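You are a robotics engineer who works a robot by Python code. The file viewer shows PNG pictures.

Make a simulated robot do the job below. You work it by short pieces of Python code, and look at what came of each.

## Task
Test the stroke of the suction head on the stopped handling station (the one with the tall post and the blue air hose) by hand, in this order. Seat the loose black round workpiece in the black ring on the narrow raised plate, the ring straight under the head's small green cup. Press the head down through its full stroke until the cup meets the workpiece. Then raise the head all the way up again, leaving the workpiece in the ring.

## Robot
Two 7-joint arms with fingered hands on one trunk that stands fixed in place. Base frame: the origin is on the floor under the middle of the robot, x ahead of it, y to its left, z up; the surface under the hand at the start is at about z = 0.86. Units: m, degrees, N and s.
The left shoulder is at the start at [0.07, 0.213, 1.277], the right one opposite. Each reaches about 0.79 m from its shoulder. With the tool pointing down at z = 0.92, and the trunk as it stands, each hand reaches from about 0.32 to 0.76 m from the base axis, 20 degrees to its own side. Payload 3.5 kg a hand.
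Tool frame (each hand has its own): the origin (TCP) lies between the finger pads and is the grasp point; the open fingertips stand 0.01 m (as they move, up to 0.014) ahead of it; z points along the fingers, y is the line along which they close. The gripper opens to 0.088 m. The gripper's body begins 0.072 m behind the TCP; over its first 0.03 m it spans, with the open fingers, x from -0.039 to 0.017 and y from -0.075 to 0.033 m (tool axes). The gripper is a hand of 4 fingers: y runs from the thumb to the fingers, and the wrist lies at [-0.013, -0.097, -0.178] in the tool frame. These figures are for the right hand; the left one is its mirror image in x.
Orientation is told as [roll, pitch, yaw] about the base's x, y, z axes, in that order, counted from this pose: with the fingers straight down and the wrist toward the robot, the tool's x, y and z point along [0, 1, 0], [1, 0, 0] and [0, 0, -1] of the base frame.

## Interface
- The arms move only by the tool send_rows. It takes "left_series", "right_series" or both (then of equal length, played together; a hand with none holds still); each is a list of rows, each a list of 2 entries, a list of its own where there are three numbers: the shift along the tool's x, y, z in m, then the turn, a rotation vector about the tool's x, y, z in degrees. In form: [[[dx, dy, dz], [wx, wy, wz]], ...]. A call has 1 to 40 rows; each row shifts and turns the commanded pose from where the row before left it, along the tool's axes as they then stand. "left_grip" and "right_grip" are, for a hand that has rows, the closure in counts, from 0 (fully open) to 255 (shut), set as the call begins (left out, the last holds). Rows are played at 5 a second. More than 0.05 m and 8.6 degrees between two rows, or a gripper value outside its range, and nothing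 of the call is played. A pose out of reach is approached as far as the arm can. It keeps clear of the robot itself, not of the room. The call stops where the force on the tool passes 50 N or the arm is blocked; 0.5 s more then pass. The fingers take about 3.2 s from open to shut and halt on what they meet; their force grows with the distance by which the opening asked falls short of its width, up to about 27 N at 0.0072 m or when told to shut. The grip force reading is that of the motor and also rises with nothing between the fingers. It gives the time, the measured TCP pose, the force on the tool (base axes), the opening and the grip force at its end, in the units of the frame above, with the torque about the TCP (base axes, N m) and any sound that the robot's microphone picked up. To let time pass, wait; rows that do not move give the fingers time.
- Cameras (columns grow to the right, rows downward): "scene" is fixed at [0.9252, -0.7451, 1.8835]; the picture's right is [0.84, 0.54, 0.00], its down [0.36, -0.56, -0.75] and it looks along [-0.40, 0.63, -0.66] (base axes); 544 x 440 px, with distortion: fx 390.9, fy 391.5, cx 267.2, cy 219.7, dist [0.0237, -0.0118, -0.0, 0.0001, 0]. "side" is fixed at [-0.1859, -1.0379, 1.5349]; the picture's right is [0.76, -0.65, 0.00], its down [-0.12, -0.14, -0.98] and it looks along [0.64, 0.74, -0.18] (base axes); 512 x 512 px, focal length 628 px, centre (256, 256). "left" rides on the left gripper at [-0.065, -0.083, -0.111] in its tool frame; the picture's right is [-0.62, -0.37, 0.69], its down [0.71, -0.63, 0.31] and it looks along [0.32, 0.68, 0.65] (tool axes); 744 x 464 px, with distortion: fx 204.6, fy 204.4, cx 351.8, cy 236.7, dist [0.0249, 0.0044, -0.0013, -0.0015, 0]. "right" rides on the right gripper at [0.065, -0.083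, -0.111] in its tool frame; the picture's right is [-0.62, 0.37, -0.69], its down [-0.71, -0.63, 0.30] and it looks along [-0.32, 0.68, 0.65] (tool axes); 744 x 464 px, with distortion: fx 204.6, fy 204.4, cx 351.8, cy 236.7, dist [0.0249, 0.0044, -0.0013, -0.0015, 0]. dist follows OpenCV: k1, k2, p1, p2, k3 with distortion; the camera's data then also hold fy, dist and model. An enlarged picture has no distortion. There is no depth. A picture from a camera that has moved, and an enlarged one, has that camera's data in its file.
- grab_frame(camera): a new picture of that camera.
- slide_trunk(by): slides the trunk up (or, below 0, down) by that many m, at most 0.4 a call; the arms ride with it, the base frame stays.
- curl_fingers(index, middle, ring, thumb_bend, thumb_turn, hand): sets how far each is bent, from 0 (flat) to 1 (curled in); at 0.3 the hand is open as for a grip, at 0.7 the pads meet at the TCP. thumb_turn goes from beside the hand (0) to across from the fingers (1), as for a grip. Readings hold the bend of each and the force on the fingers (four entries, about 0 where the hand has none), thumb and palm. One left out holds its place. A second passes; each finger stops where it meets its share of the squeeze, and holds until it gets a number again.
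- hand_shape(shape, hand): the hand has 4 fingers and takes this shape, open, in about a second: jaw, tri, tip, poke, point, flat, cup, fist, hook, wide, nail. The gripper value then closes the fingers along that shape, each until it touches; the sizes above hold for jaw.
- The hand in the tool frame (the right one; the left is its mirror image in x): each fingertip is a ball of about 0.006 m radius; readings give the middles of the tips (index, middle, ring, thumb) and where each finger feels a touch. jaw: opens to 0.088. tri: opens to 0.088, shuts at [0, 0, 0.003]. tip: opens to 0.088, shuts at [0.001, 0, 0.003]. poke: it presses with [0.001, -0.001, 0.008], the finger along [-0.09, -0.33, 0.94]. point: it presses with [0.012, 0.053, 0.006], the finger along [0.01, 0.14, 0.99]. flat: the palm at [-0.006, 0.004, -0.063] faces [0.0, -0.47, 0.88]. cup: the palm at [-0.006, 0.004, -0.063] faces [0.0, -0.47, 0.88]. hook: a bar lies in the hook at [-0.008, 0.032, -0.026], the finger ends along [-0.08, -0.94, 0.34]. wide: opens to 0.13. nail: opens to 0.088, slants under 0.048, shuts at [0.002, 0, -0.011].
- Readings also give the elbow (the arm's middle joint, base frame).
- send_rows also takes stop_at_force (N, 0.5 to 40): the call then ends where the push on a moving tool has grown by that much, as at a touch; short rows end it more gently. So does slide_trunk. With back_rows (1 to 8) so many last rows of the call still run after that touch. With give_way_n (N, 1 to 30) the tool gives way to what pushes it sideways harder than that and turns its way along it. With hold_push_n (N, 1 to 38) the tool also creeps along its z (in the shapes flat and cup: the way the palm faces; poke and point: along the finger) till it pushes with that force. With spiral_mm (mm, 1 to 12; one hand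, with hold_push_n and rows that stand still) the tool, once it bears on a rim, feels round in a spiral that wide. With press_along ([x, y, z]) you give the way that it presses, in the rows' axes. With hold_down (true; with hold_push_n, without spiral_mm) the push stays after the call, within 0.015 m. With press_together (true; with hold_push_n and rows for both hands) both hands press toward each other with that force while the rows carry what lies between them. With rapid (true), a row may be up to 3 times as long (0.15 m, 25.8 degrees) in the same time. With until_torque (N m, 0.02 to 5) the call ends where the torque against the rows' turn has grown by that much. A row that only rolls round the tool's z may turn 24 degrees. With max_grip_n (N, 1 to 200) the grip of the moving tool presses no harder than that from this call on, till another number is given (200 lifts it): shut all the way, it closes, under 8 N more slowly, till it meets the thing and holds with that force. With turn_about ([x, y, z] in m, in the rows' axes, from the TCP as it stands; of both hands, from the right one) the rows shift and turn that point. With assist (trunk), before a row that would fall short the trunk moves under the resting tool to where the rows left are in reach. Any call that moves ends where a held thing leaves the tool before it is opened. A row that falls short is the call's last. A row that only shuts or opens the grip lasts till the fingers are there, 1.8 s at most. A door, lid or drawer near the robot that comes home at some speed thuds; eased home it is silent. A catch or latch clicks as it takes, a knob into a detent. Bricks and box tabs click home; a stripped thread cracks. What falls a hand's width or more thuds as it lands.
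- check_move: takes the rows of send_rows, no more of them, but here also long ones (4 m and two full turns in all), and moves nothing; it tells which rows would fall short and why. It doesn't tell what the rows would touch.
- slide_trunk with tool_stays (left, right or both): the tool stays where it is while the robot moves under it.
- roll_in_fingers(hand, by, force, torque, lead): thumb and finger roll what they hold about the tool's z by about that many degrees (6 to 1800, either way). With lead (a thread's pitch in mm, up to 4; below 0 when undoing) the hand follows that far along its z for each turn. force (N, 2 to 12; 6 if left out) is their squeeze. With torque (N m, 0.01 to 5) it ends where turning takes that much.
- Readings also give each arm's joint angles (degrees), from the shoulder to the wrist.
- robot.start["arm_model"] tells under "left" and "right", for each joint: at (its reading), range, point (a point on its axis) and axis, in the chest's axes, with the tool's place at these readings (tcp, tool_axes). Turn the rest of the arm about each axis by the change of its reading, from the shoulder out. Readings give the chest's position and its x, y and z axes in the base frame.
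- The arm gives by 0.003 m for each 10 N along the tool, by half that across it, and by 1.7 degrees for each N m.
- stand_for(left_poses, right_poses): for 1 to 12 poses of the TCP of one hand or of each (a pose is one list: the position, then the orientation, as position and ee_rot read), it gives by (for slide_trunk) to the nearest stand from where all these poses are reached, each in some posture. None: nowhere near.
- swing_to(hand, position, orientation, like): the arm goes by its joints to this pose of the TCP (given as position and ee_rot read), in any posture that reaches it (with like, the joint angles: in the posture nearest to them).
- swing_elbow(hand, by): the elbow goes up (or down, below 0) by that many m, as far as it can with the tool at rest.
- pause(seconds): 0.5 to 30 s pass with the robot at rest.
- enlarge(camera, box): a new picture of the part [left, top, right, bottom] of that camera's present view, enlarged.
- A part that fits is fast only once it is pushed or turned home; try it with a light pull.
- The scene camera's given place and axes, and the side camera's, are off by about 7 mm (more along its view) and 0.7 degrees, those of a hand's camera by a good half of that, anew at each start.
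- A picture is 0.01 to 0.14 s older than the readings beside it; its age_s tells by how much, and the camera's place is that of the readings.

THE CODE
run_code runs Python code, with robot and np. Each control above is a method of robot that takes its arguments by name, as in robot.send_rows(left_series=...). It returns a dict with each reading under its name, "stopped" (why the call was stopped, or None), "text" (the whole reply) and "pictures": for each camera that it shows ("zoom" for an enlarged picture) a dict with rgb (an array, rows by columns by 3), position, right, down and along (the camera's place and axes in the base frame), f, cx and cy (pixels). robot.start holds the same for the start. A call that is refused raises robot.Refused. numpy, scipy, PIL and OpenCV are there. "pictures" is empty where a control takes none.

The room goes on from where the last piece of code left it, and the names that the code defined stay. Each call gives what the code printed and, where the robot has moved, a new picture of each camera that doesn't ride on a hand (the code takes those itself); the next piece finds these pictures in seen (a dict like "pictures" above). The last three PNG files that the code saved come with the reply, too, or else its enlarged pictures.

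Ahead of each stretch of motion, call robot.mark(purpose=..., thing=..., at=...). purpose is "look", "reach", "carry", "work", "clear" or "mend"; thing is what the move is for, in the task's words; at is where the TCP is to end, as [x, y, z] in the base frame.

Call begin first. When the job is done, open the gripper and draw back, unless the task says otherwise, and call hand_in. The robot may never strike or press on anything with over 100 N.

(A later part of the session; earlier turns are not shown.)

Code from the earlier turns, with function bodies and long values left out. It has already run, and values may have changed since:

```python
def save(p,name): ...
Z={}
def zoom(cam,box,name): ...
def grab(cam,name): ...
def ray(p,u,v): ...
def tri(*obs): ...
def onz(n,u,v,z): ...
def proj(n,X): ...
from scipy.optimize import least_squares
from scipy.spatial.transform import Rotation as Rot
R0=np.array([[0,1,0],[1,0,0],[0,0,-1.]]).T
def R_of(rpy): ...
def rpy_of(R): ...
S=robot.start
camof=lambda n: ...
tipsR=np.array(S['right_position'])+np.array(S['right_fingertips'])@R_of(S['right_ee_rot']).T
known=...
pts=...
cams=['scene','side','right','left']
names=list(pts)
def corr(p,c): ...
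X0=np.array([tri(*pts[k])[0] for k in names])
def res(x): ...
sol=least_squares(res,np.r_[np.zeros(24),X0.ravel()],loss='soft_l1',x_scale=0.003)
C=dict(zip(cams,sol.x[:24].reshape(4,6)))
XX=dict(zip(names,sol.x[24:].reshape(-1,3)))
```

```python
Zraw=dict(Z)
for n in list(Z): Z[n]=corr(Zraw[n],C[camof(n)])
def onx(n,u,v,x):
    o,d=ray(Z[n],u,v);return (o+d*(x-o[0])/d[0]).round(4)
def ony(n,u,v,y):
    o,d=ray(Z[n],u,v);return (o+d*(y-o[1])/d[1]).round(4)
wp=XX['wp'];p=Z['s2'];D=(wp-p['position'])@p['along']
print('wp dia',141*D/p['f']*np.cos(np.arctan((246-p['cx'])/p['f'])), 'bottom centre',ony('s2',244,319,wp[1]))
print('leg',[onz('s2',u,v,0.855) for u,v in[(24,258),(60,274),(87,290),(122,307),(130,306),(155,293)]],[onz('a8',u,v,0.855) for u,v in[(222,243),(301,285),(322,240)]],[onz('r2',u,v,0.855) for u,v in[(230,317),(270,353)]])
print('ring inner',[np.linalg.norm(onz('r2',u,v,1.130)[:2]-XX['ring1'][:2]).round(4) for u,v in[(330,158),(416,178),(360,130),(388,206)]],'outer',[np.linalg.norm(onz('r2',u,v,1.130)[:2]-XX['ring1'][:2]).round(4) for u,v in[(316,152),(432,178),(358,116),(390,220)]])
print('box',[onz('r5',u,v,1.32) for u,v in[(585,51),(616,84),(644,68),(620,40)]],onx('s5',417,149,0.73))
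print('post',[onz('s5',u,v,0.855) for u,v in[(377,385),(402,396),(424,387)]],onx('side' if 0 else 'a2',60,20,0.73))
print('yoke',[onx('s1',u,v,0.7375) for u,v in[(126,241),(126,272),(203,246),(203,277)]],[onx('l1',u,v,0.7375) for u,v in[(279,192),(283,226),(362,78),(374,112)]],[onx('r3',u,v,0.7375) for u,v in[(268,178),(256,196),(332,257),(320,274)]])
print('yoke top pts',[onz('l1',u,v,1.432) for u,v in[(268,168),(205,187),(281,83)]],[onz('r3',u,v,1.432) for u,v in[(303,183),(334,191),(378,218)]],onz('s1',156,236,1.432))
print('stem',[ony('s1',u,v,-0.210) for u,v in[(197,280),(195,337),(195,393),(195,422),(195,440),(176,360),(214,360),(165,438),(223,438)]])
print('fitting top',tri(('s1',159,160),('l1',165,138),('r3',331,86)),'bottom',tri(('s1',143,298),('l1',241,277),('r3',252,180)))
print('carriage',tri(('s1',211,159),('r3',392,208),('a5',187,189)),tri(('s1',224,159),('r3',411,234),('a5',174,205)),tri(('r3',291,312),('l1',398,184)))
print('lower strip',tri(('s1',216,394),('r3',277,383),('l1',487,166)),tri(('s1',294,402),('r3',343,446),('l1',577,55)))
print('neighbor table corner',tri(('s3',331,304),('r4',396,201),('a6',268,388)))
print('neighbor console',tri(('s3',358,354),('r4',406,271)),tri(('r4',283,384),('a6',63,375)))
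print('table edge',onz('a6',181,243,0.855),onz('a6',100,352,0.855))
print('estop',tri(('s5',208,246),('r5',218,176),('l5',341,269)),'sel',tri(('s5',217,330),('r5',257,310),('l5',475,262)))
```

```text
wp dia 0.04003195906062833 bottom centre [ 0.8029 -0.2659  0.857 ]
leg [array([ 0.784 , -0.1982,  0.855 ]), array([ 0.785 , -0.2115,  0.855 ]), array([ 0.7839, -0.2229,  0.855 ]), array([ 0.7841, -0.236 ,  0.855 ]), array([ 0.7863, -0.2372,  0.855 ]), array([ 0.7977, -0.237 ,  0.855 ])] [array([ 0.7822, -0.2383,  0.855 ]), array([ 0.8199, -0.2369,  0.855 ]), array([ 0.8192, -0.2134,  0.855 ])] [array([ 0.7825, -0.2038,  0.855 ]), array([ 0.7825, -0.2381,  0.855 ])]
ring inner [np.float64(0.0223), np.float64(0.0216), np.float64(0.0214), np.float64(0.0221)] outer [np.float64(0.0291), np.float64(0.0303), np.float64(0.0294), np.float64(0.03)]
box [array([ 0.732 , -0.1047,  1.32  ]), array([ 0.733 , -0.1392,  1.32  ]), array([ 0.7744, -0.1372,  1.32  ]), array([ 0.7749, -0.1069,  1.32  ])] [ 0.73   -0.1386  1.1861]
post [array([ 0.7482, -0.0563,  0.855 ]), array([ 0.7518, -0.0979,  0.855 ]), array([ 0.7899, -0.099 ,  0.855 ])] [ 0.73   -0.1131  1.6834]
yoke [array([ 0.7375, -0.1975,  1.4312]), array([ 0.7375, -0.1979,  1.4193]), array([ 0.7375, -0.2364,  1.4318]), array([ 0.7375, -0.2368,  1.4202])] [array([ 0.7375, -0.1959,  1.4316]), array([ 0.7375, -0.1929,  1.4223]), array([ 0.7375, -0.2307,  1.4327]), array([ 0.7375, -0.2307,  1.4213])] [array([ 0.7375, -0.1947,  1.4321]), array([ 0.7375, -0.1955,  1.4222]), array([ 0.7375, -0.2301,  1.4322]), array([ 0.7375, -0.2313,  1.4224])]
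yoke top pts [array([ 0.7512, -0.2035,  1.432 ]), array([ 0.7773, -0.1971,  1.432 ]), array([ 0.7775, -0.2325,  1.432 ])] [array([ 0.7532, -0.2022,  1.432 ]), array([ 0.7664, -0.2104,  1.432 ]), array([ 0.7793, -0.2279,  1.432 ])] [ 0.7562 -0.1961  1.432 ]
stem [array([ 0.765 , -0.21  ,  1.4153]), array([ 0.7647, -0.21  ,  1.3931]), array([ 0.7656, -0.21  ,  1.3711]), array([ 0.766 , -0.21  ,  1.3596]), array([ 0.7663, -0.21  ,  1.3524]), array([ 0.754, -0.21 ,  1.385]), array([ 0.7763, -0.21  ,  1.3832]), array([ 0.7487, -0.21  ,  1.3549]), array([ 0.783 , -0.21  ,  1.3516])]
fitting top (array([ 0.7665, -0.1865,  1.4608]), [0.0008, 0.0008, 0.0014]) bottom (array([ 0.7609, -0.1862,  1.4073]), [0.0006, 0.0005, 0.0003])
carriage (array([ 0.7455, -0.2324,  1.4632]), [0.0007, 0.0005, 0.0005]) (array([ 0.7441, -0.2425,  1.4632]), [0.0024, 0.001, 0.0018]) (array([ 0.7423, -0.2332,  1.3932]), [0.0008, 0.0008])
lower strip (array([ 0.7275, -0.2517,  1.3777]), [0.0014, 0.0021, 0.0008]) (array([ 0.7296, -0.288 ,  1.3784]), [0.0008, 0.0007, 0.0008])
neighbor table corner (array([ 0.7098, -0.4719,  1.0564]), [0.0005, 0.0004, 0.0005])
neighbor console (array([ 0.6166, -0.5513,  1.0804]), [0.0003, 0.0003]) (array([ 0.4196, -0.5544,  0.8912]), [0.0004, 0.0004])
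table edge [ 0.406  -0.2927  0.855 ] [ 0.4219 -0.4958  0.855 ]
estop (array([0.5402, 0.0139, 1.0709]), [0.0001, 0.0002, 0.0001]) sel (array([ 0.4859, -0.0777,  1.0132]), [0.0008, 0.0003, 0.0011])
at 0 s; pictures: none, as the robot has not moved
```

```python
AM=S['arm_model']['right']
q0=np.array(AM['at']);QR=np.array(AM['range']);PT=np.array(AM['point']);AX=np.array(AM['axis']);AX/=np.linalg.norm(AX,axis=1)[:,None]
CH=np.array(S['chest position']);CA=np.array(S['chest axes']).T
def fk(q,dz=0):
    Rm=np.eye(3);t=np.zeros(3);P=[]
    for i in range(7):
        P.append(Rm@PT[i]+t)
        Ri=Rot.from_rotvec(AX[i]*np.radians(q[i]-q0[i])).as_matrix()
        t=t+Rm@(PT[i]-Ri@PT[i]);Rm=Rm@Ri
    p=Rm@np.array(AM['tcp'])+t;Rt=Rm@np.array(AM['tool_axes']).T
    o=CH+[0,0,dz]
    return CA@p+o,CA@Rt,np.array(P)@CA.T+o
print(fk(q0)[0],S['right_position'],fk(q0)[2][3],S['right_elbow'])
def ik(p,R,dz,qi,w=0.00002):
    def f(q):
        a,b,_=fk(q,dz)
        return np.r_[a-p,0.2*Rot.from_matrix(b@R.T).as_rotvec(),w*(q-qi)]
    s=least_squares(f,np.clip(qi,QR[:,0]+1.1,QR[:,1]-1.1),bounds=(QR[:,0]+1,QR[:,1]-1))
    return s.x,np.linalg.norm(s.fun[:6])
def Rg(a,t,ph):
    # yaw -a, pitch ph (finger side up), tilt t about closing axis
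    return Rot.from_euler('z',-a,degrees=True).as_matrix()@Rot.from_euler('y',-ph,degrees=True).as_matrix()@Rot.from_euler('x',t,degrees=True).as_matrix()@R0
G=np.array([0.8025,-0.266,0.868])
W=np.array([-0.013,-0.097,-0.178])
for a in(25,30,35,40):
  for t in(30,40,50,60):
    out=[]
    for ph in(0,8,15,22):
        R=Rg(a,t,ph);w=G+R@W
        out.append(round(float(np.linalg.norm(w[:2]-[0.07,-0.213])),3))
    print(a,t,out)
R=Rg(35,45,12);print(R.round(2),rpy_of(R))
print(robot.stand_for(right_poses=[list(G)+list(rpy_of(R))])['text'])
```

```text
[ 0.45073071 -0.33248593  1.5927729 ] [0.4557, -0.3345, 1.5923] [ 0.17292353 -0.27734399  1.5468612 ] [0.169, -0.2776, 1.5463]
25 30 [0.611, 0.592, 0.577, 0.565]
25 40 [0.605, 0.589, 0.576, 0.565]
25 50 [0.601, 0.587, 0.577, 0.569]
25 60 [0.598, 0.588, 0.581, 0.576]
30 30 [0.605, 0.587, 0.573, 0.561]
30 40 [0.597, 0.581, 0.569, 0.558]
30 50 [0.591, 0.578, 0.568, 0.56]
30 60 [0.586, 0.577, 0.57, 0.565]
35 30 [0.601, 0.583, 0.57, 0.558]
35 40 [0.59, 0.575, 0.563, 0.553]
35 50 [0.582, 0.569, 0.56, 0.552]
35 60 [0.576, 0.566, 0.56, 0.555]
40 30 [0.598, 0.581, 0.569, 0.558]
40 40 [0.585, 0.57, 0.559, 0.55]
40 50 [0.574, 0.562, 0.554, 0.547]
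40 60 [0.566, 0.558, 0.552, 0.547]
[[ 0.29  0.8   0.53]
 [ 0.66 -0.56  0.49]
 [ 0.69  0.21 -0.69]] [ 45. -12. -35.]
by: None
at 0 s; pictures: scene, side
```

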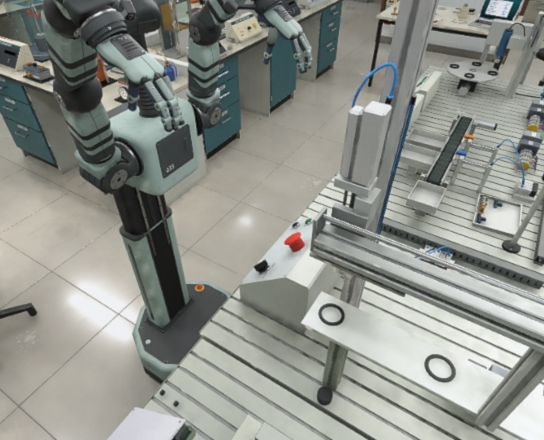

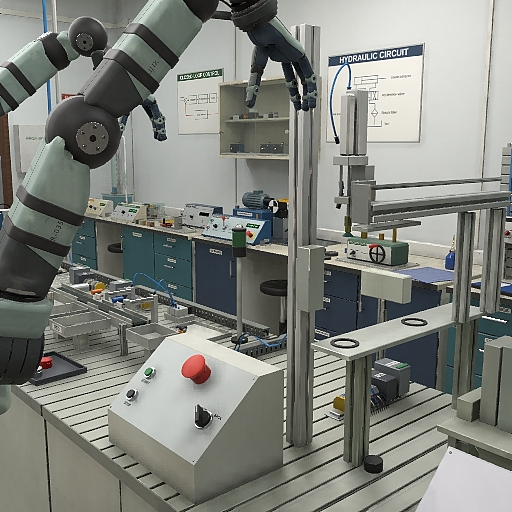

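```python
import time
t0=time.time()
rng=np.random.default_rng(0)
R=Rg(35,45,12)
for dz in(-0.2,-0.25,-0.3):
    for k in range(6):
        qi=np.array([80,0,rng.uniform(-100,100),25,0,0,rng.uniform(-120,120)])
        q,e=ik(G,R,dz,qi)
        print(dz,q.round(0),round(e,4),fk(q,dz)[2][3].round(3))
for a,t,ph in[(35,45,20),(35,45,30),(40,50,15),(45,50,10),(50,50,10),(60,50,0),(60,50,10),(20,30,30),(0,0,30),(0,0,40),(0,0,50)]:
    R=Rg(a,t,ph);w=G+R@W
    print(a,t,ph,round(float(np.linalg.norm(w[:2]-[0.07,-0.213])),3),robot.stand_for(right_poses=[list(G)+list(rpy_of(R))])['text'],round(time.time()-t0))
```

```text
-0.2 [ 88.  25.  60.  36.   7.   0. -14.] 0.0 [ 0.347 -0.314  1.053]
-0.2 [  63.   -0. -146.   36.    5.   37. -163.] 0.0 [ 0.343 -0.229  0.964]
-0.2 [ 96.  13.   4.  35. -12.   2.  38.] 0.0 [ 0.359 -0.276  1.078]
-0.2 [ 96.  13.   4.  35. -12.   2.  37.] 0.0 [ 0.359 -0.276  1.078]
-0.2 [ 94.   5. -26.  33. -20.   8.  67.] 0.0 [ 0.364 -0.25   1.073]
-0.2 [ 75.  26. 112.  33.  20.   9. -58.] 0.0 [ 0.34  -0.316  1.013]
-0.25 [ 79.  28. 113.  38.  26.  12. -56.] 0.0 [ 0.34  -0.329  0.987]
-0.25 [ 89.  29.  81.  40.  19.   4. -30.] 0.0 [ 0.341 -0.331  1.017]
-0.25 [97. 26. 54. 42. 10.  0. -9.] 0.0 [ 0.345 -0.323  1.042]
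-0.25 [104.  15.   8.  42.  -9.  -0.  33.] 0.0 [ 0.354 -0.283  1.07 ]
-0.25 [  66.   -2. -146.   43.    1.   44. -165.] 0.0 [ 0.349 -0.218  0.926]
-0.25 [103.  18.  20.  43.  -4.  -1.  22.] 0.0 [ 0.352 -0.296  1.066]
-0.3 [105.  25.  44.  44.  11.  -3.   0.] 0.0 [ 0.341 -0.319  1.03 ]
-0.3 [110.  17.  15.  45.  -4.  -4.  26.] 0.0 [ 0.346 -0.292  1.049]
-0.3 [110.  19.  21.  45.  -1.  -5.  21.] 0.0 [ 0.345 -0.298  1.046]
-0.3 [103.  26.  52.  44.  14.  -2.  -6.] 0.0 [ 0.341 -0.323  1.023]
-0.3 [105.  -1. -44.  40. -29.   8.  81.] 0.0 [ 0.36  -0.228  1.034]
-0.3 [106.  25.  43.  44.  10.  -3.   1.] 0.0 [ 0.342 -0.318  1.031]
35 45 20 0.555 by: -0.3 1
35 45 30 0.545 by: -0.3 1
40 50 15 0.554 by: -0.3 1
45 50 10 0.555 by: -0.3 1
50 50 10 0.552 by: -0.3 1
60 50 0 0.56 by: -0.3 1
60 50 10 0.551 by: -0.3 1
20 30 30 0.558 by: -0.3 2
0 0 30 0.563 by: None 2
0 0 40 0.548 by: -0.3 2
0 0 50 0.538 by: -0.3 2
at 0 s; pictures: scene, side
```

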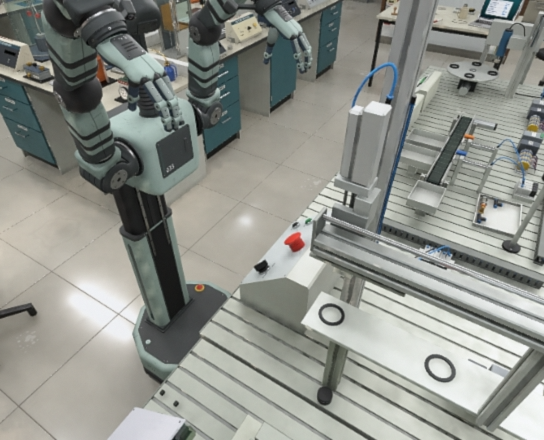

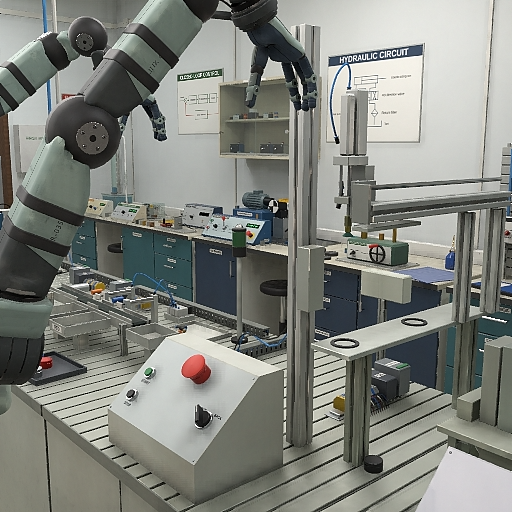

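```python
from scipy.spatial.transform import Slerp
def rows_from(p,R,poses):
    rows=[]
    for p2,R2 in poses:
        rows.append([[float(x) for x in R.T@(np.array(p2)-p)],[float(x) for x in Rot.from_matrix(R.T@R2).as_rotvec(degrees=True)]])
        p,R=np.array(p2),R2
    return rows
def line(p,R,p2,R2,n,ease=False):
    sl=Slerp([0,1],Rot.from_matrix([R,R2]));o=[]
    for i in range(1,n+1):
        s=i/n
        if ease: s=s*s*(3-2*s)
        o.append((np.array(p)+(np.array(p2)-p)*s,sl(s).as_matrix()))
    return o
pS=np.array(S['right_position']);RS=R_of(S['right_ee_rot'])
for a,t,ph in[(35,45,12),(40,50,6),(40,45,6),(40,40,5),(35,40,5),(35,35,5),(30,35,5)]:
    R=Rg(a,t,ph);w=G+R@W;g=G+[0,0,0.29];pre=g-0.08*R[:,2]
    r=robot.check_move(right_series=rows_from(pS,RS,line(pS,RS,pre,R,12)+line(pre,R,g,R,8)))
    print(a,t,ph,round(float(np.linalg.norm(w[:2]-[0.07,-0.213])),3),r['text'])
print(r.keys())
```

```text
35 45 12 0.566 every row is in reach
right fingertips at the last pose, as now bent (base frame): [[0.842, -0.288, 1.17], [0.839, -0.297, 1.16], [0.833, -0.308, 1.152], [0.76, -0.236, 1.147]]
40 50 6 0.565 every row is in reach
right fingertips at the last pose, as now bent (base frame): [[0.84, -0.292, 1.165], [0.836, -0.3, 1.154], [0.83, -0.309, 1.145], [0.762, -0.232, 1.152]]
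40 45 6 0.569 every row is in reach
right fingertips at the last pose, as now bent (base frame): [[0.84, -0.292, 1.165], [0.836, -0.3, 1.155], [0.829, -0.31, 1.147], [0.763, -0.232, 1.152]]
40 40 5 0.575 every row is in reach
right fingertips at the last pose, as now bent (base frame): [[0.84, -0.292, 1.164], [0.835, -0.301, 1.154], [0.828, -0.311, 1.148], [0.762, -0.232, 1.153]]
35 40 5 0.58 every row is in reach
right fingertips at the last pose, as now bent (base frame): [[0.843, -0.288, 1.164], [0.838, -0.297, 1.154], [0.832, -0.308, 1.148], [0.76, -0.235, 1.153]]
35 35 5 0.585 every row is in reach
right fingertips at the last pose, as now bent (base frame): [[0.843, -0.288, 1.164], [0.838, -0.298, 1.155], [0.831, -0.309, 1.149], [0.76, -0.236, 1.153]]
30 35 5 0.59 every row is in reach
right fingertips at the last pose, as now bent (base frame): [[0.845, -0.284, 1.164], [0.841, -0.295, 1.155], [0.835, -0.306, 1.149], [0.757, -0.239, 1.153]]
dict_keys(['stopped', 'text', 'every row is in reach', 'right fingertips at the last pose, as now bent (base frame)', 'pictures'])
at 0 s; pictures: scene, side
```

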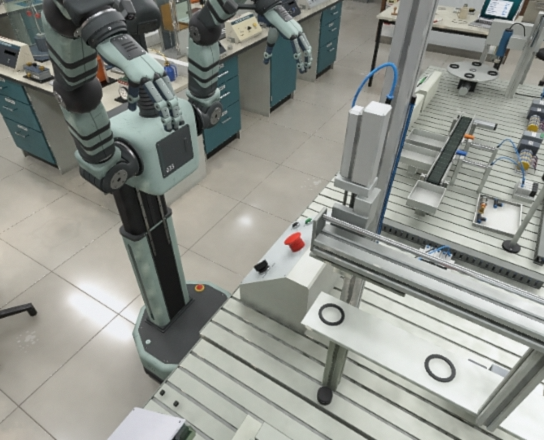

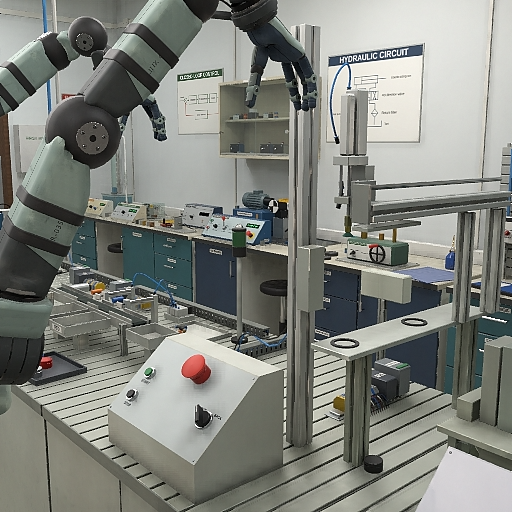

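```python
def show(r):
    global last
    last=r
    print('stopped:',r['stopped'],'t',r.get('time_s'))
    for k in r:
        if k.startswith('right') or k in('chest position',) or (not k.startswith('left') and k not in('text','pictures','stopped','time_s','chest axes')): print(' ',k,r[k])
robot.mark(purpose='reach',thing='black round workpiece',at=[0.8025,-0.266,0.868])
r=robot.hand_shape(shape='tri',hand='right');show(r)
zoom('side',[235,35,325,125],'s6')
r=robot.slide_trunk(by=-0.28);show(r)
```

```text
stopped: None t 0.9
  right_position [0.4556, -0.3349, 1.5928]
  right_ee_rot [0.1, 0.1, 0.0]
  right_contact_force [0.5, -0.4, -0.3]
  right_torque [0.01, 0.0, 0.0]
  right_finger_gap 0.0866
  right_finger_force 0.0
  right_shape tri
  right_bend [0.31, 0.3, 0.93, 0.3, 0.97]
  right_finger forces [0.0, 0.0, 0.1, 0.0, 0.0, 0.0]
  right_fingertips [[0.0075, 0.0491, 0.0027], [-0.0069, 0.0498, 0.0033], [-0.0209, -0.0055, -0.0438], [-0.0006, -0.0495, 0.0002]]
  right_joint angles [164.4, 11.9, -8.3, 28.0, -3.8, -98.5, -10.7]
  right_elbow [0.1758, -0.2758, 1.5459]
  trunk travel left (down, up) [-0.84, 0.0]
  chest position [0.0026, -0.001, 1.2764]
s6 (512, 512, 3) {'position': array([-0.1859, -1.0379,  1.5349]), 'right': array([ 0.7557, -0.6549,  0.    ]), 'down': array([-0.119 , -0.1373, -0.9834]), 'along': array([ 0.644 ,  0.7431, -0.1817]), 'f': 3572.1, 'cx': 119.5, 'cy': 1257.2, 'age_s': 0.04}
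stopped: None t 5.0
  right_position [0.4534, -0.3335, 1.3117]
  right_ee_rot [0.1, 0.0, -0.1]
  right_contact_force [-0.3, -0.3, 0.1]
  right_torque [0.0, -0.01, 0.01]
  right_finger_gap 0.0866
  right_finger_force 0.1
  right_shape tri
  right_bend [0.31, 0.3, 0.95, 0.3, 0.97]
  right_finger forces [0.0, 0.1, 0.1, 0.0, 0.1, 0.1]
  right_fingertips [[0.0075, 0.0491, 0.0027], [-0.0069, 0.0498, 0.0033], [-0.0206, -0.0062, -0.0465], [-0.0006, -0.0495, 0.0002]]
  right_joint angles [164.7, 11.9, -8.3, 28.7, -4.2, -98.1, -10.2]
  right_elbow [0.1735, -0.277, 1.2663]
  trunk travel left (down, up) [-0.56, 0.28]
  chest position [0.0022, -0.0005, 0.998]
at 5 s; pictures: scene, side, s6.png
```

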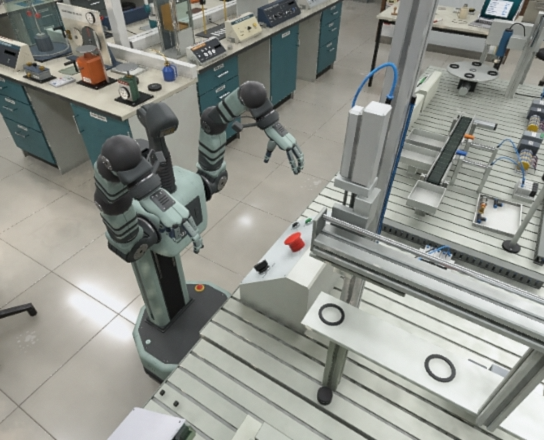

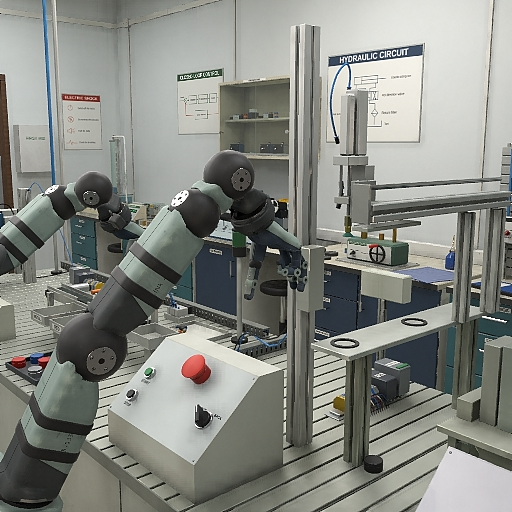

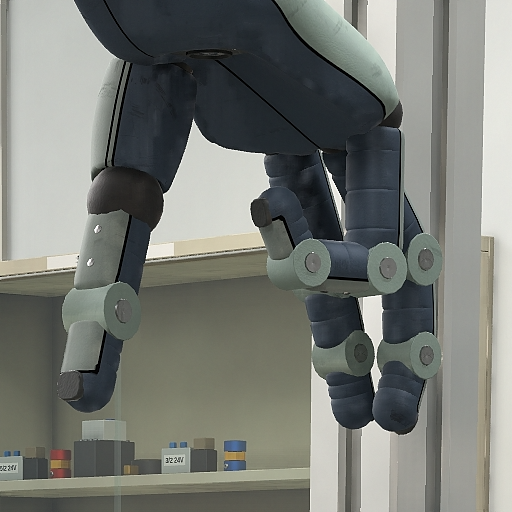

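```python
POSE={n:(pS,RS) for n in Zraw if n[0]=='r'}
def cur(): return np.array(last['right_position']),R_of(last['right_ee_rot'])
def rcorr(p,pose,c):
    # c given in base axes at the start pose -> carried with the tool
    M=pose[1]@RS.T
    return corr(p,np.r_[M@c[:3],M@c[3:]])
def reg(name,p,cam):
    Zraw[name]=p
    if cam=='right': POSE[name]=cur(); Z[name]=rcorr(p,POSE[name],C['right'])
    else: Z[name]=corr(p,C[cam])
    save(p,name+'.png'); return Z[name]
def grab(cam,name): return reg(name,robot.grab_frame(camera=cam)['pictures'][cam],cam)
def zoom(cam,box,name): return reg(name,robot.enlarge(camera=cam,box=[int(b) for b in box])['pictures']['zoom'],cam)
def zoomat(cam,X,half,name):
    p=robot.grab_frame(camera=cam)['pictures'][cam]
    u,v=proj(p,X);h,w=p['rgb'].shape[:2];hw=half*w/h
    u=np.clip(u,hw,w-hw);v=np.clip(v,half,h-half)
    return zoom(cam,[u-hw,v-half,u+hw,v+half],name)
grab('right','r6')
zoomat('right',[0.75,-0.21,1.41],60,'r7')
zoomat('right',[0.77,-0.23,1.0],70,'r8')
RG=Rg(35,40,6);G=np.array([0.8025,-0.266,0.868])
pre=G-0.085*RG[:,2]
p,R=cur()
path=line(p,R,pre,RG,18,True)
print(robot.check_move(right_series=rows_from(p,R,path+line(pre,RG,G,RG,5)))['text'])
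```

```text
every row is in reach
right fingertips at the last pose, as now bent (base frame): [[0.846, -0.288, 0.877], [0.842, -0.297, 0.867], [0.769, -0.299, 0.89], [0.762, -0.237, 0.862]]
at 5 s; pictures: scene, side, r6.png, r7.png, r8.png
```

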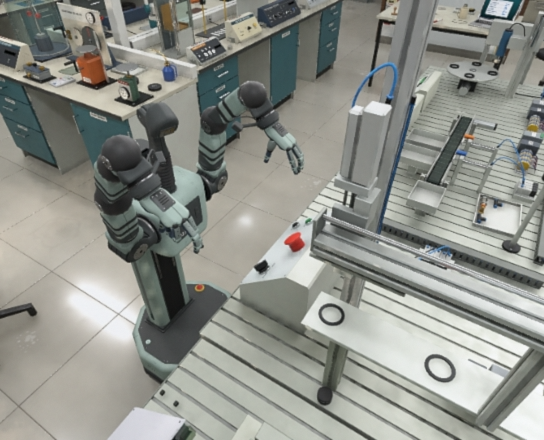

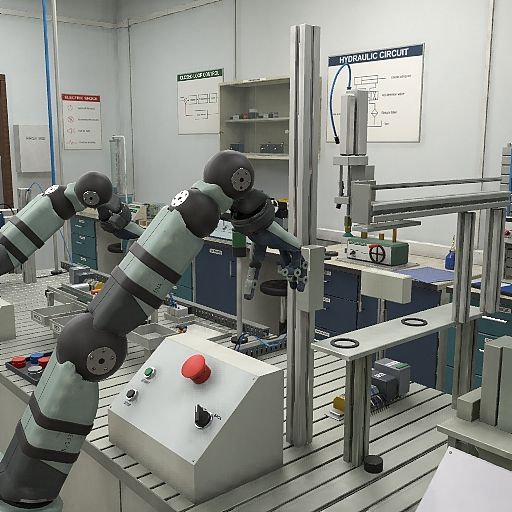

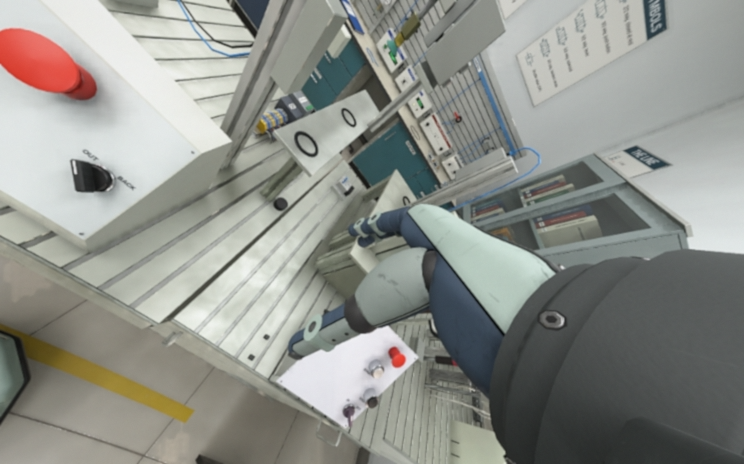

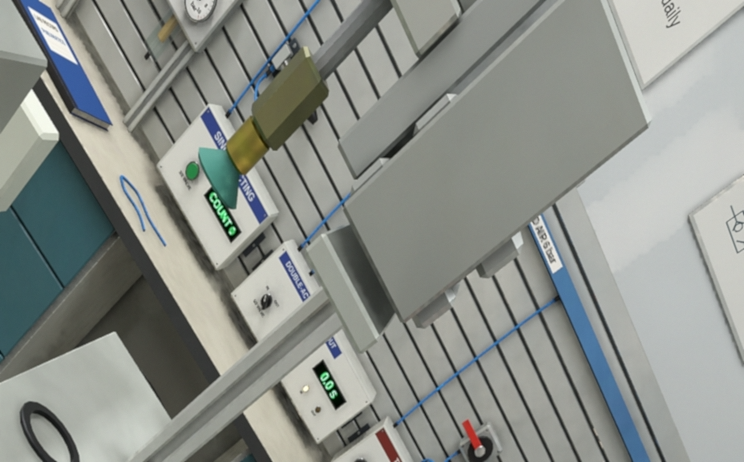

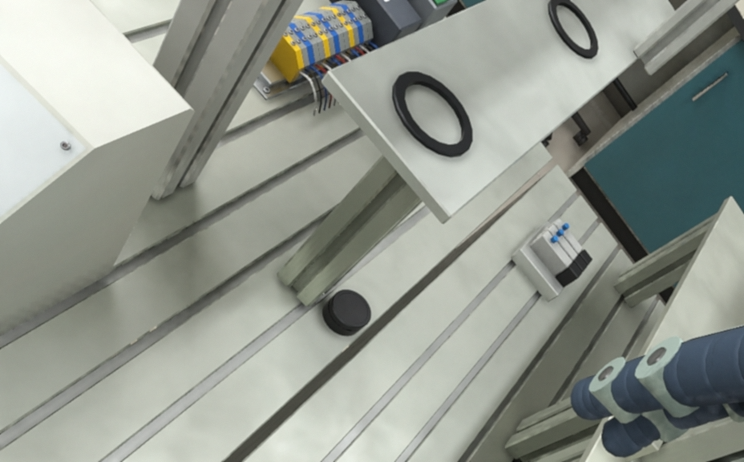

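```python
for k,n,uv in[('ring1','r8',(434,113)),('wp','r8',(350,309)),('plateNR','r8',(449,216)),('plateNL','r8',(329,70)),('cup','r7',(218,178)),('endR','r7',(649,124)),('scr1','r8',(66,146))]:
    print(k,proj(n,XX[k]).round(1),uv)
rows=rows_from(p,R,path)
print(max(np.linalg.norm(a) for a,b in rows),max(np.linalg.norm(b) for a,b in rows))
robot.mark(purpose='reach',thing='black round workpiece',at=[float(x) for x in pre])
r=robot.send_rows(right_series=rows,right_grip=90);show(r)
print(pre,rpy_of(RG))
grab('right','r9')
zoomat('right',[0.79,-0.275,0.89],75,'r10')
zoomat('side',[0.78,-0.28,0.90],50,'s7')
```

```text
ring1 [433.2 113.2] (434, 113)
wp [349.5 308.9] (350, 309)
plateNR [447.4 216.4] (449, 216)
plateNL [326.2  73.6] (329, 70)
cup [215.3 179.4] (218, 178)
endR [645.4 123.4] (649, 124)
scr1 [ 63.6 145.8] (66, 146)
0.04080630906729454 4.270521684796423
stopped: None t 9.6
  right_position [0.766, -0.306, 0.9302]
  right_ee_rot [39.8, -6.2, -35.1]
  right_contact_force [0.6, 0.6, 0.7]
  right_torque [0.0, -0.01, -0.04]
  right_finger_gap 0.0571
  right_finger_force 0.0
  right_shape tri
  right_bend [0.44, 0.44, 0.95, 0.45, 0.99]
  right_finger forces [0.1, 0.0, 0.1, 0.0, 0.1, 0.1]
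  right_fingertips [[0.007, 0.0339, 0.0046], [-0.007, 0.0338, 0.0023], [-0.0206, -0.0062, -0.0465], [-0.0006, -0.0349, 0.0025]]
  right_joint angles [123.4, 21.3, 11.8, 55.0, 0.6, -13.8, 23.7]
  right_elbow [0.3175, -0.3156, 1.1258]
  right joints allow a turn about the tool's z of [40.0, -50.0]
  trunk travel left (down, up) [-0.56, 0.28]
  chest position [0.0045, -0.0007, 0.9959]
[ 0.76558619 -0.30685207  0.93275708] [ 40.  -6. -35.]
at 10 s; pictures: scene, side, r9.png, r10.png, s7.png
```

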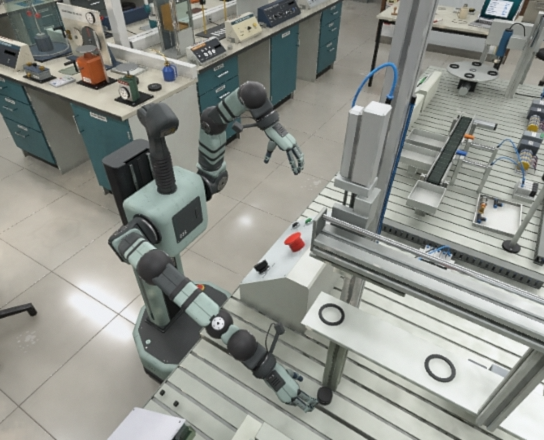

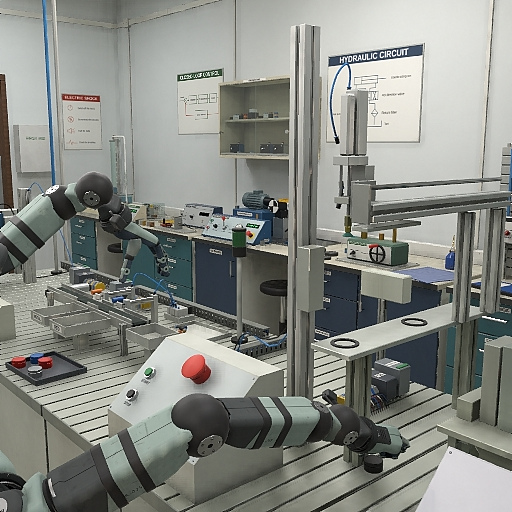

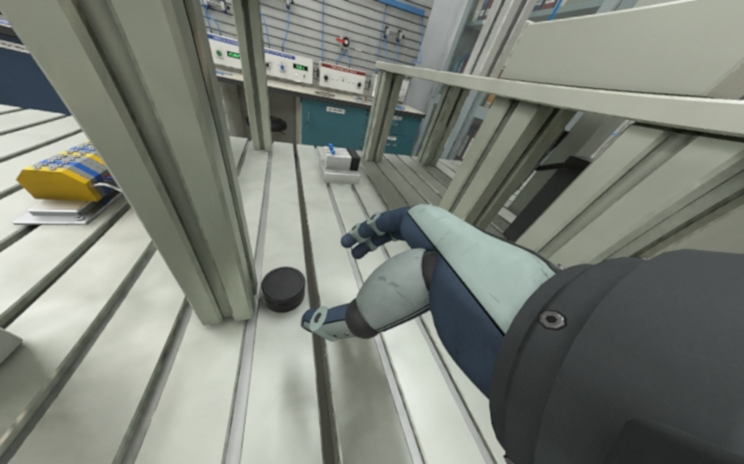

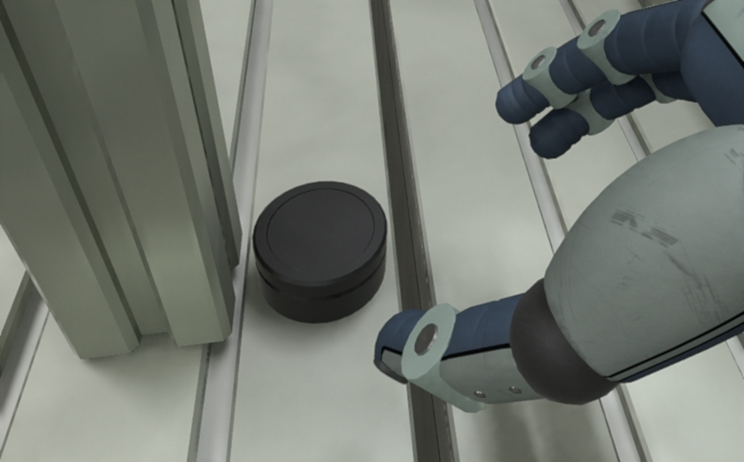

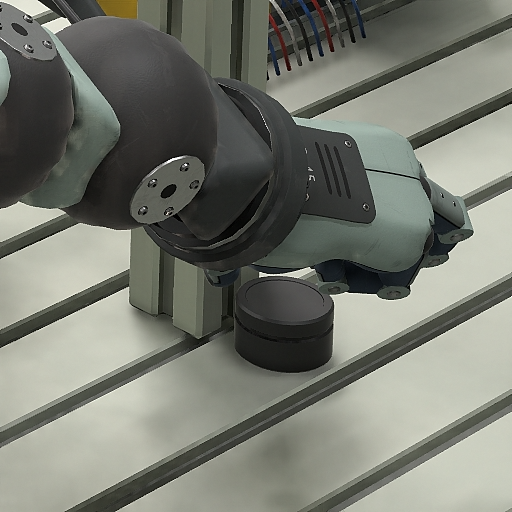

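```python
def tips():
    p,R=cur();return p+np.array(last['right_fingertips'])@R.T
T=tips()
print([proj('r10',t).round(1) for t in T],proj('r10',XX['wp']),proj('r10',XX['legNR']))
known['idx2']=(T[0],[('r10',516,104)]);known['mid2']=(T[1],[('r10',549,139)]);known['thb2']=(T[3],[('r10',404,346)])
pts['wp']+= [('r10',320,231),('r8',350,309)]
pts['ring1']+=[('r8',434,113)];pts['plateNR']+=[('r8',449,216)];pts['plateNL']+=[('r8',328,71)];pts['cup']+=[('r7',218,178)];pts['endR']+=[('r7',648,124)];pts['scr1']+=[('r8',66,146)]
pts['legNR']=[('s2',124,308),('r2',271,353),('a8',224,243),('r10',227,339)]
pts['yokeNL']=[('s1',126,241),('l1',279,192),('r3',268,178)]
def camfor(n,C):
    c=camof(n)
    return rcorr(Zraw[n],POSE[n],C[c]) if c=='right' else corr(Zraw[n],C[c])
def BA():
    global C,XX
    names=list(pts)
    used={o[0] for k in pts for o in pts[k]}|{o[0] for k in known for o in known[k][1]}
    def res(x):
        Cc=dict(zip(cams,x[:24].reshape(4,6)));X=x[24:].reshape(-1,3);r=[]
        P={n:camfor(n,Cc) for n in used}
        for c in cams:
            s=1 if c in('scene','side') else .55
            r+=list(Cc[c][:3]/(0.005*s))+list(Cc[c][3:]/np.radians(0.45*s))
        for k,Xi in zip(names,X):
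            for n,u,v in pts[k]: r+=list((proj(P[n],Xi)-[u,v])/1.5)
        for k,(Xi,ob) in known.items():
            for n,u,v in ob: r+=list((proj(P[n],Xi)-[u,v])/4)
        return np.array(r)
    x0=np.r_[np.concatenate([C[c] for c in cams]),np.array([XX[k] if k in XX else tri(*pts[k])[0] for k in names]).ravel()]
    sol=least_squares(res,x0,loss='soft_l1',x_scale=0.003,max_nfev=40)
    C=dict(zip(cams,sol.x[:24].reshape(4,6)));XX=dict(zip(names,sol.x[24:].reshape(-1,3)))
    for n in Zraw: Z[n]=camfor(n,C)
    for c in cams: print(c,C[c][:3].round(4),np.degrees(C[c][3:]).round(2))
    for k in names: print(k,XX[k].round(4),[(proj(n,XX[k])-[u,v]).round(1).tolist() for n,u,v in pts[k]])
    for k,(Xi,ob) in known.items(): print(k,[(proj(n,Xi)-[u,v]).round(1).tolist() for n,u,v in ob])
BA()
```

```text
[array([515.7,  99.8]), array([552. , 132.4]), array([699.7, 252.4]), array([418.4, 335.5])] [324.94848677 230.49672471] [230.54818561 335.76998659]
scene [0.0036 0.007  0.0013] [-0.02  0.18 -0.23]
side [0.0013 0.0016 0.0012] [ 0.15 -0.25  0.33]
right [ 0.0032 -0.0007  0.0045] [-0.02  0.07  0.02]
left [0.0023 0.0008 0.0002] [-0.06 -0.    0.21]
plateNR [ 0.7175 -0.2635  1.1253] [[0.6, 0.5], [-0.5, -0.4], [0.2, -0.2], [0.3, -0.4], [-0.8, 0.2]]
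plateNL [ 0.7164 -0.1606  1.1264] [[-0.5, -0.7], [-1.1, 0.5], [1.3, -1.5], [-0.1, -0.4], [-0.9, 1.4]]
ring1 [ 0.7662 -0.2096  1.1307] [[-0.4, -0.3], [0.4, -0.3], [0.5, 0.5], [-0.4, 0.8], [-0.1, -0.0]]
ring2 [ 1.0082 -0.2085  1.1299] [[0.1, -0.6], [0.7, 0.5]]
wp [ 0.803  -0.2659  0.8793] [[0.6, 0.9], [-0.6, -0.6], [-0.7, 0.6], [0.5, 0.2], [-0.0, -0.1]]
cup [ 0.7658 -0.2097  1.3533] [[-0.8, 0.6], [-0.1, -0.6], [1.2, -0.3], [-0.6, -0.1]]
yokeNL [ 0.7394 -0.1951  1.4317] [[-1.5, -0.6], [-0.5, 0.7], [2.2, 2.0]]
yokeNR [ 0.7385 -0.2296  1.4331] [[0.9, 0.5], [0.9, -0.9]]
blkNR [ 0.7382 -0.2297  1.5102] [[0.2, -1.3], [-1.1, 1.2], [0.8, -0.3]]
blkFR [ 0.7961 -0.2302  1.5106] [[-0.4, -0.2], [0.5, -1.2], [-0.6, 2.1]]
blkNL [ 0.7377 -0.1912  1.5105] [[-0.4, 0.4], [0.5, -0.1]]
endL [ 0.7331 -0.2479  1.4598] [[2.7, -0.3], [-2.6, 0.5], [0.2, -1.2]]
endR [ 0.7332 -0.2879  1.4595] [[0.7, 0.9], [-0.6, 0.5], [0.1, -0.0], [0.5, -0.6]]
scr1 [ 0.5953 -0.1218  1.0691] [[1.5, 0.1], [0.3, -0.2], [0.3, -0.4], [-0.7, -0.1]]
scr2 [ 0.4454 -0.1208  0.9407] [[1.7, 0.1], [-0.6, -0.2], [0.2, 0.2]]
scr3 [0.5937 0.204  1.07  ] [[0.3, -0.1], [0.0, 0.3]]
scr4 [0.4439 0.2062 0.9405] [[0.6, 0.0], [-0.0, 0.5]]
conBR [ 0.6682 -0.129   1.0725] [[-0.0, -0.6], [-0.9, -0.3], [-0.1, -0.4], [-0.4, 2.6]]
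boxNR [ 0.7314 -0.1388  1.3201] [[-0.4, 1.5], [-2.3, 0.7], [-0.8, -1.3]]
legNR [ 0.783  -0.2385  0.8578] [[0.2, 0.5], [-0.4, -0.3], [-0.6, -0.6], [-0.1, -0.7]]
idx [[1.3, 1.7], [-3.5, 0.8]]
mid [[2.6, -0.1], [-1.7, -0.1]]
rng [[-1.7, 2.2], [0.9, -0.5]]
thb [[-1.5, -6.1], [3.7, -1.1]]
idx2 [[-3.0, 1.1]]
mid2 [[0.5, -1.0]]
thb2 [[8.6, -0.8]]
at 10 s; pictures: none, as the robot has not moved
```

```python
G=np.array([0.803,-0.266,0.8695])-0.003*RG[:,2]
p,R=cur()
rows=rows_from(p,R,line(p,R,G,RG,12))
print(robot.check_move(right_series=rows)['text'])
robot.mark(purpose='reach',thing='black round workpiece',at=[float(x) for x in G])
r=robot.send_rows(right_series=rows,stop_at_force=6);show(r)
print(G,tips().round(4))
zoomat('right',G,70,'r11')
zoomat('scene',G,38,'a9')
zoomat('side',G,43,'s8')
```

```text
every row is in reach
right fingertips at the last pose, as now bent (base frame): [[0.833, -0.281, 0.881], [0.828, -0.29, 0.872], [0.768, -0.301, 0.897], [0.774, -0.247, 0.87]]
stopped: None t 13.3
  right_position [0.8001, -0.2662, 0.876]
  right_ee_rot [40.0, -5.7, -34.6]
  right_contact_force [-0.6, -0.9, 0.5]
  right_torque [0.04, -0.03, 0.01]
  right_finger_gap 0.0571
  right_finger_force 0.1
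  right_shape tri
  right_bend [0.44, 0.44, 0.95, 0.45, 0.99]
  right_finger forces [0.1, 0.0, 0.0, 0.1, 0.0, 0.0]
  right_fingertips [[0.007, 0.0339, 0.0046], [-0.007, 0.0338, 0.0023], [-0.0206, -0.0062, -0.0465], [-0.0006, -0.0349, 0.0025]]
  right_joint angles [109.1, 15.2, 15.4, 39.4, 0.6, -15.3, 26.7]
  right_elbow [0.35, -0.2834, 1.0618]
  right joints allow a turn about the tool's z of [20.0, -30.0]
  trunk travel left (down, up) [-0.56, 0.28]
  chest position [0.0048, -0.0006, 0.9959]
[ 0.80169716 -0.26744184  0.87178554] [[ 0.8325 -0.2785  0.8803]
 [ 0.8261 -0.2888  0.8731]
 [ 0.7673 -0.299   0.8977]
 [ 0.7724 -0.2457  0.8702]]
at 13 s; pictures: scene, side, r11.png, a9.png, s8.png
```

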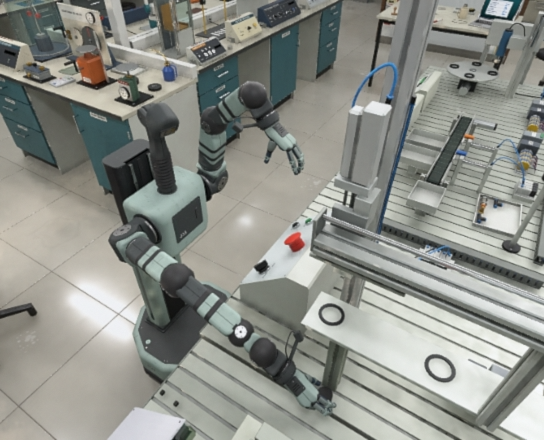

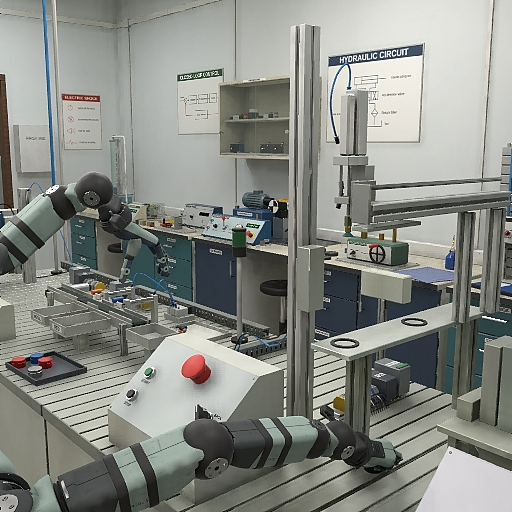

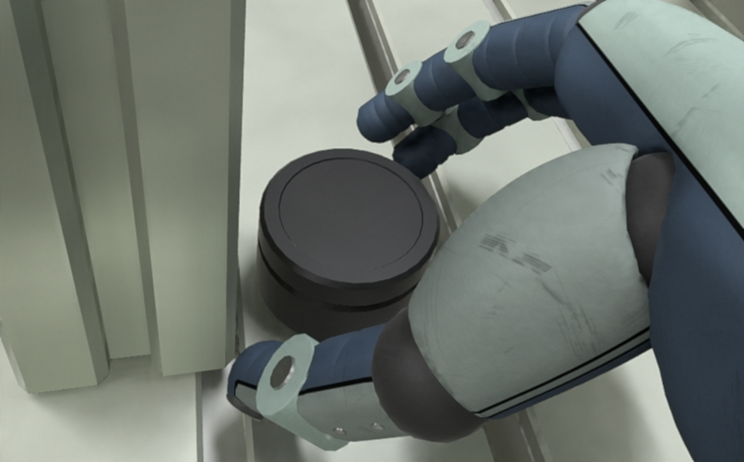

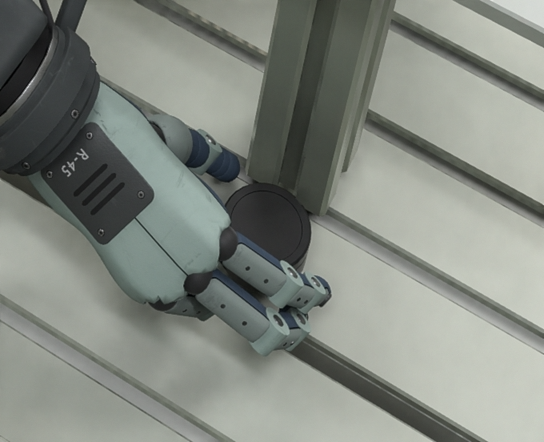

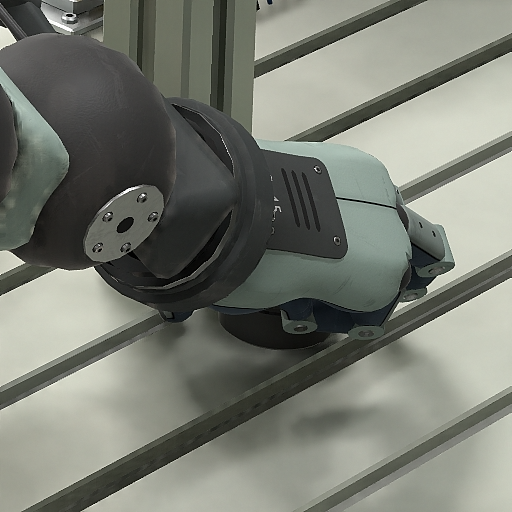

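```python
print('wp seen',onz('r11',351,216,0.8793),proj('r11',XX['wp']))
p,R=cur()
r=robot.send_rows(right_series=rows_from(p,R,line(p,R,G,R,2)),right_grip=108,stop_at_force=6);show(r)
T=tips();print(T.round(4))
if r['stopped'] is None and T[0][2]<0.878 and T[3][2]>0.8635:
    r=robot.send_rows(right_series=[[[0,0,0],[0,0,0]]],right_grip=255,max_grip_n=8);show(r);print(tips().round(4))
zoomat('right',G,70,'r12')
zoomat('scene',G,38,'a10')
```

```text
wp seen [ 0.8039 -0.2667  0.8793] [347.91674291 219.2766958 ]
stopped: None t 14.2
  right_position [0.8026, -0.2697, 0.8739]
  right_ee_rot [40.1, -5.8, -34.6]
  right_contact_force [0.3, -0.6, 2.5]
  right_torque [0.06, 0.04, 0.04]
  right_finger_gap 0.0512
  right_finger_force 0.0
  right_shape tri
  right_bend [0.47, 0.47, 0.95, 0.47, 0.99]
  right_finger forces [0.0, 0.0, 0.0, 0.0, 2.7, 0.0]
  right_fingertips [[0.0069, 0.0304, 0.0037], [-0.0074, 0.0324, 0.0026], [-0.0206, -0.0062, -0.0465], [0.0013, -0.0307, 0.0039]]
  right_touch [None, None, None, [-0.0029, -0.0338, 0.009]]
  right_joint angles [107.6, 15.1, 15.6, 37.1, 0.2, -16.3, 26.7]
  right_elbow [0.3525, -0.2831, 1.0572]
  right joints allow a turn about the tool's z of [20.0, -30.0]
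  trunk travel left (down, up) [-0.56, 0.28]
  chest position [0.0042, -0.0005, 0.9959]
[[ 0.8317 -0.2805  0.8786]
 [ 0.8274 -0.2917  0.8705]
 [ 0.7697 -0.3025  0.8955]
 [ 0.7796 -0.2496  0.8687]]
at 14 s; pictures: scene, side, r12.png, a10.png
```

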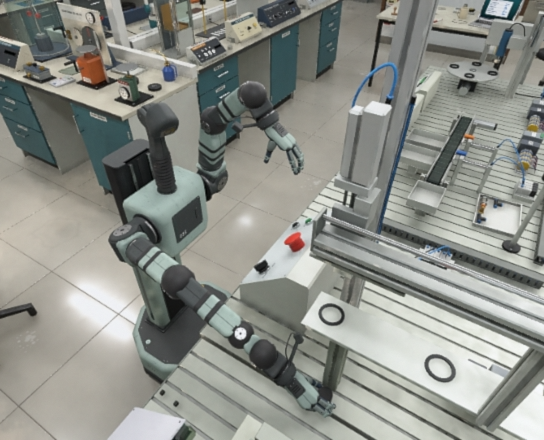

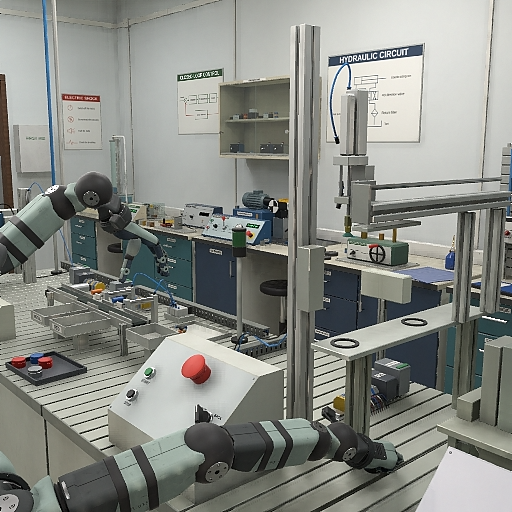

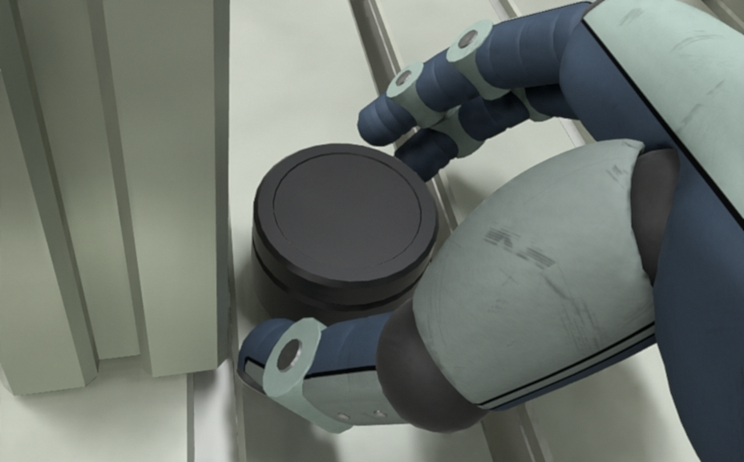

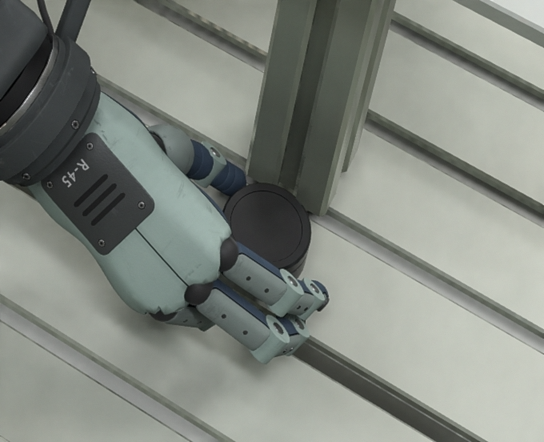

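```python
print('wp seen',onz('r12',347,211,0.883))
p,R=cur()
r=robot.send_rows(right_series=rows_from(p,R,[(p+[-0.0018,0.0018,0.0012],R)]),right_grip=112);show(r)
r=robot.send_rows(right_series=[[[0,0,0],[0,0,0]]],right_grip=255,max_grip_n=8);show(r);print(tips().round(4))
zoomat('right',G,70,'r13')
zoomat('scene',G,38,'a11')
```

```text
wp seen [ 0.8024 -0.2654  0.883 ]
stopped: None t 14.9
  right_position [0.8002, -0.2677, 0.8727]
  right_ee_rot [40.1, -5.8, -34.6]
  right_contact_force [2.1, -1.1, 3.6]
  right_torque [0.05, 0.06, -0.02]
  right_finger_gap 0.0492
  right_finger_force 0.0
  right_shape tri
  right_bend [0.47, 0.47, 0.95, 0.48, 0.99]
  right_finger forces [0.1, 0.1, 0.1, 0.1, 2.6, 0.0]
  right_fingertips [[0.0059, 0.0299, 0.0039], [-0.0081, 0.0315, 0.0033], [-0.0206, -0.0062, -0.0465], [0.001, -0.0303, 0.0025]]
  right_touch [None, None, None, [-0.0031, -0.0327, 0.0099]]
  right_joint angles [108.4, 15.2, 15.5, 38.5, 0.4, -15.5, 26.7]
  right_elbow [0.3513, -0.2822, 1.0627]
  right joints allow a turn about the tool's z of [20.0, -30.0]
  trunk travel left (down, up) [-0.56, 0.28]
  chest position [0.0044, -0.0005, 0.9959]
stopped: None t 16.4
  right_position [0.8008, -0.2674, 0.8718]
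  right_ee_rot [40.1, -5.7, -34.6]
  right_contact_force [0.2, -0.1, 2.8]
  right_mean force [-0.03, -0.25, 2.5]
  right_torque [-0.05, -0.02, -0.03]
  right_finger_gap 0.0336
  right_finger_force 8.4
  right_shape tri
  right_bend [0.55, 0.56, 0.98, 0.54, 1.0]
  right_finger forces [3.9, 5.5, 0.1, 0.1, 8.1, 0.0]
  right_fingertips [[0.0075, 0.0223, 0.0029], [-0.0064, 0.0221, 0.0028], [-0.0212, -0.006, -0.0495], [0.0004, -0.0245, 0.0031]]
  right_touch [[0.0068, 0.0195, 0.0026], [-0.0081, 0.0191, 0.005], None, [0.0006, -0.0208, 0.0032]]
  right_joint angles [108.4, 15.1, 15.4, 38.6, 0.4, -15.4, 26.7]
  right_elbow [0.3513, -0.2822, 1.0627]
  right joints allow a turn about the tool's z of [20.0, -30.0]
  trunk travel left (down, up) [-0.56, 0.28]
  chest position [0.0043, -0.0004, 0.9959]
[[ 0.8232 -0.2736  0.8766]
 [ 0.8177 -0.2828  0.8678]
 [ 0.7666 -0.3022  0.8953]
 [ 0.7822 -0.2518  0.8673]]
at 16 s; pictures: scene, side, r13.png, a11.png
```

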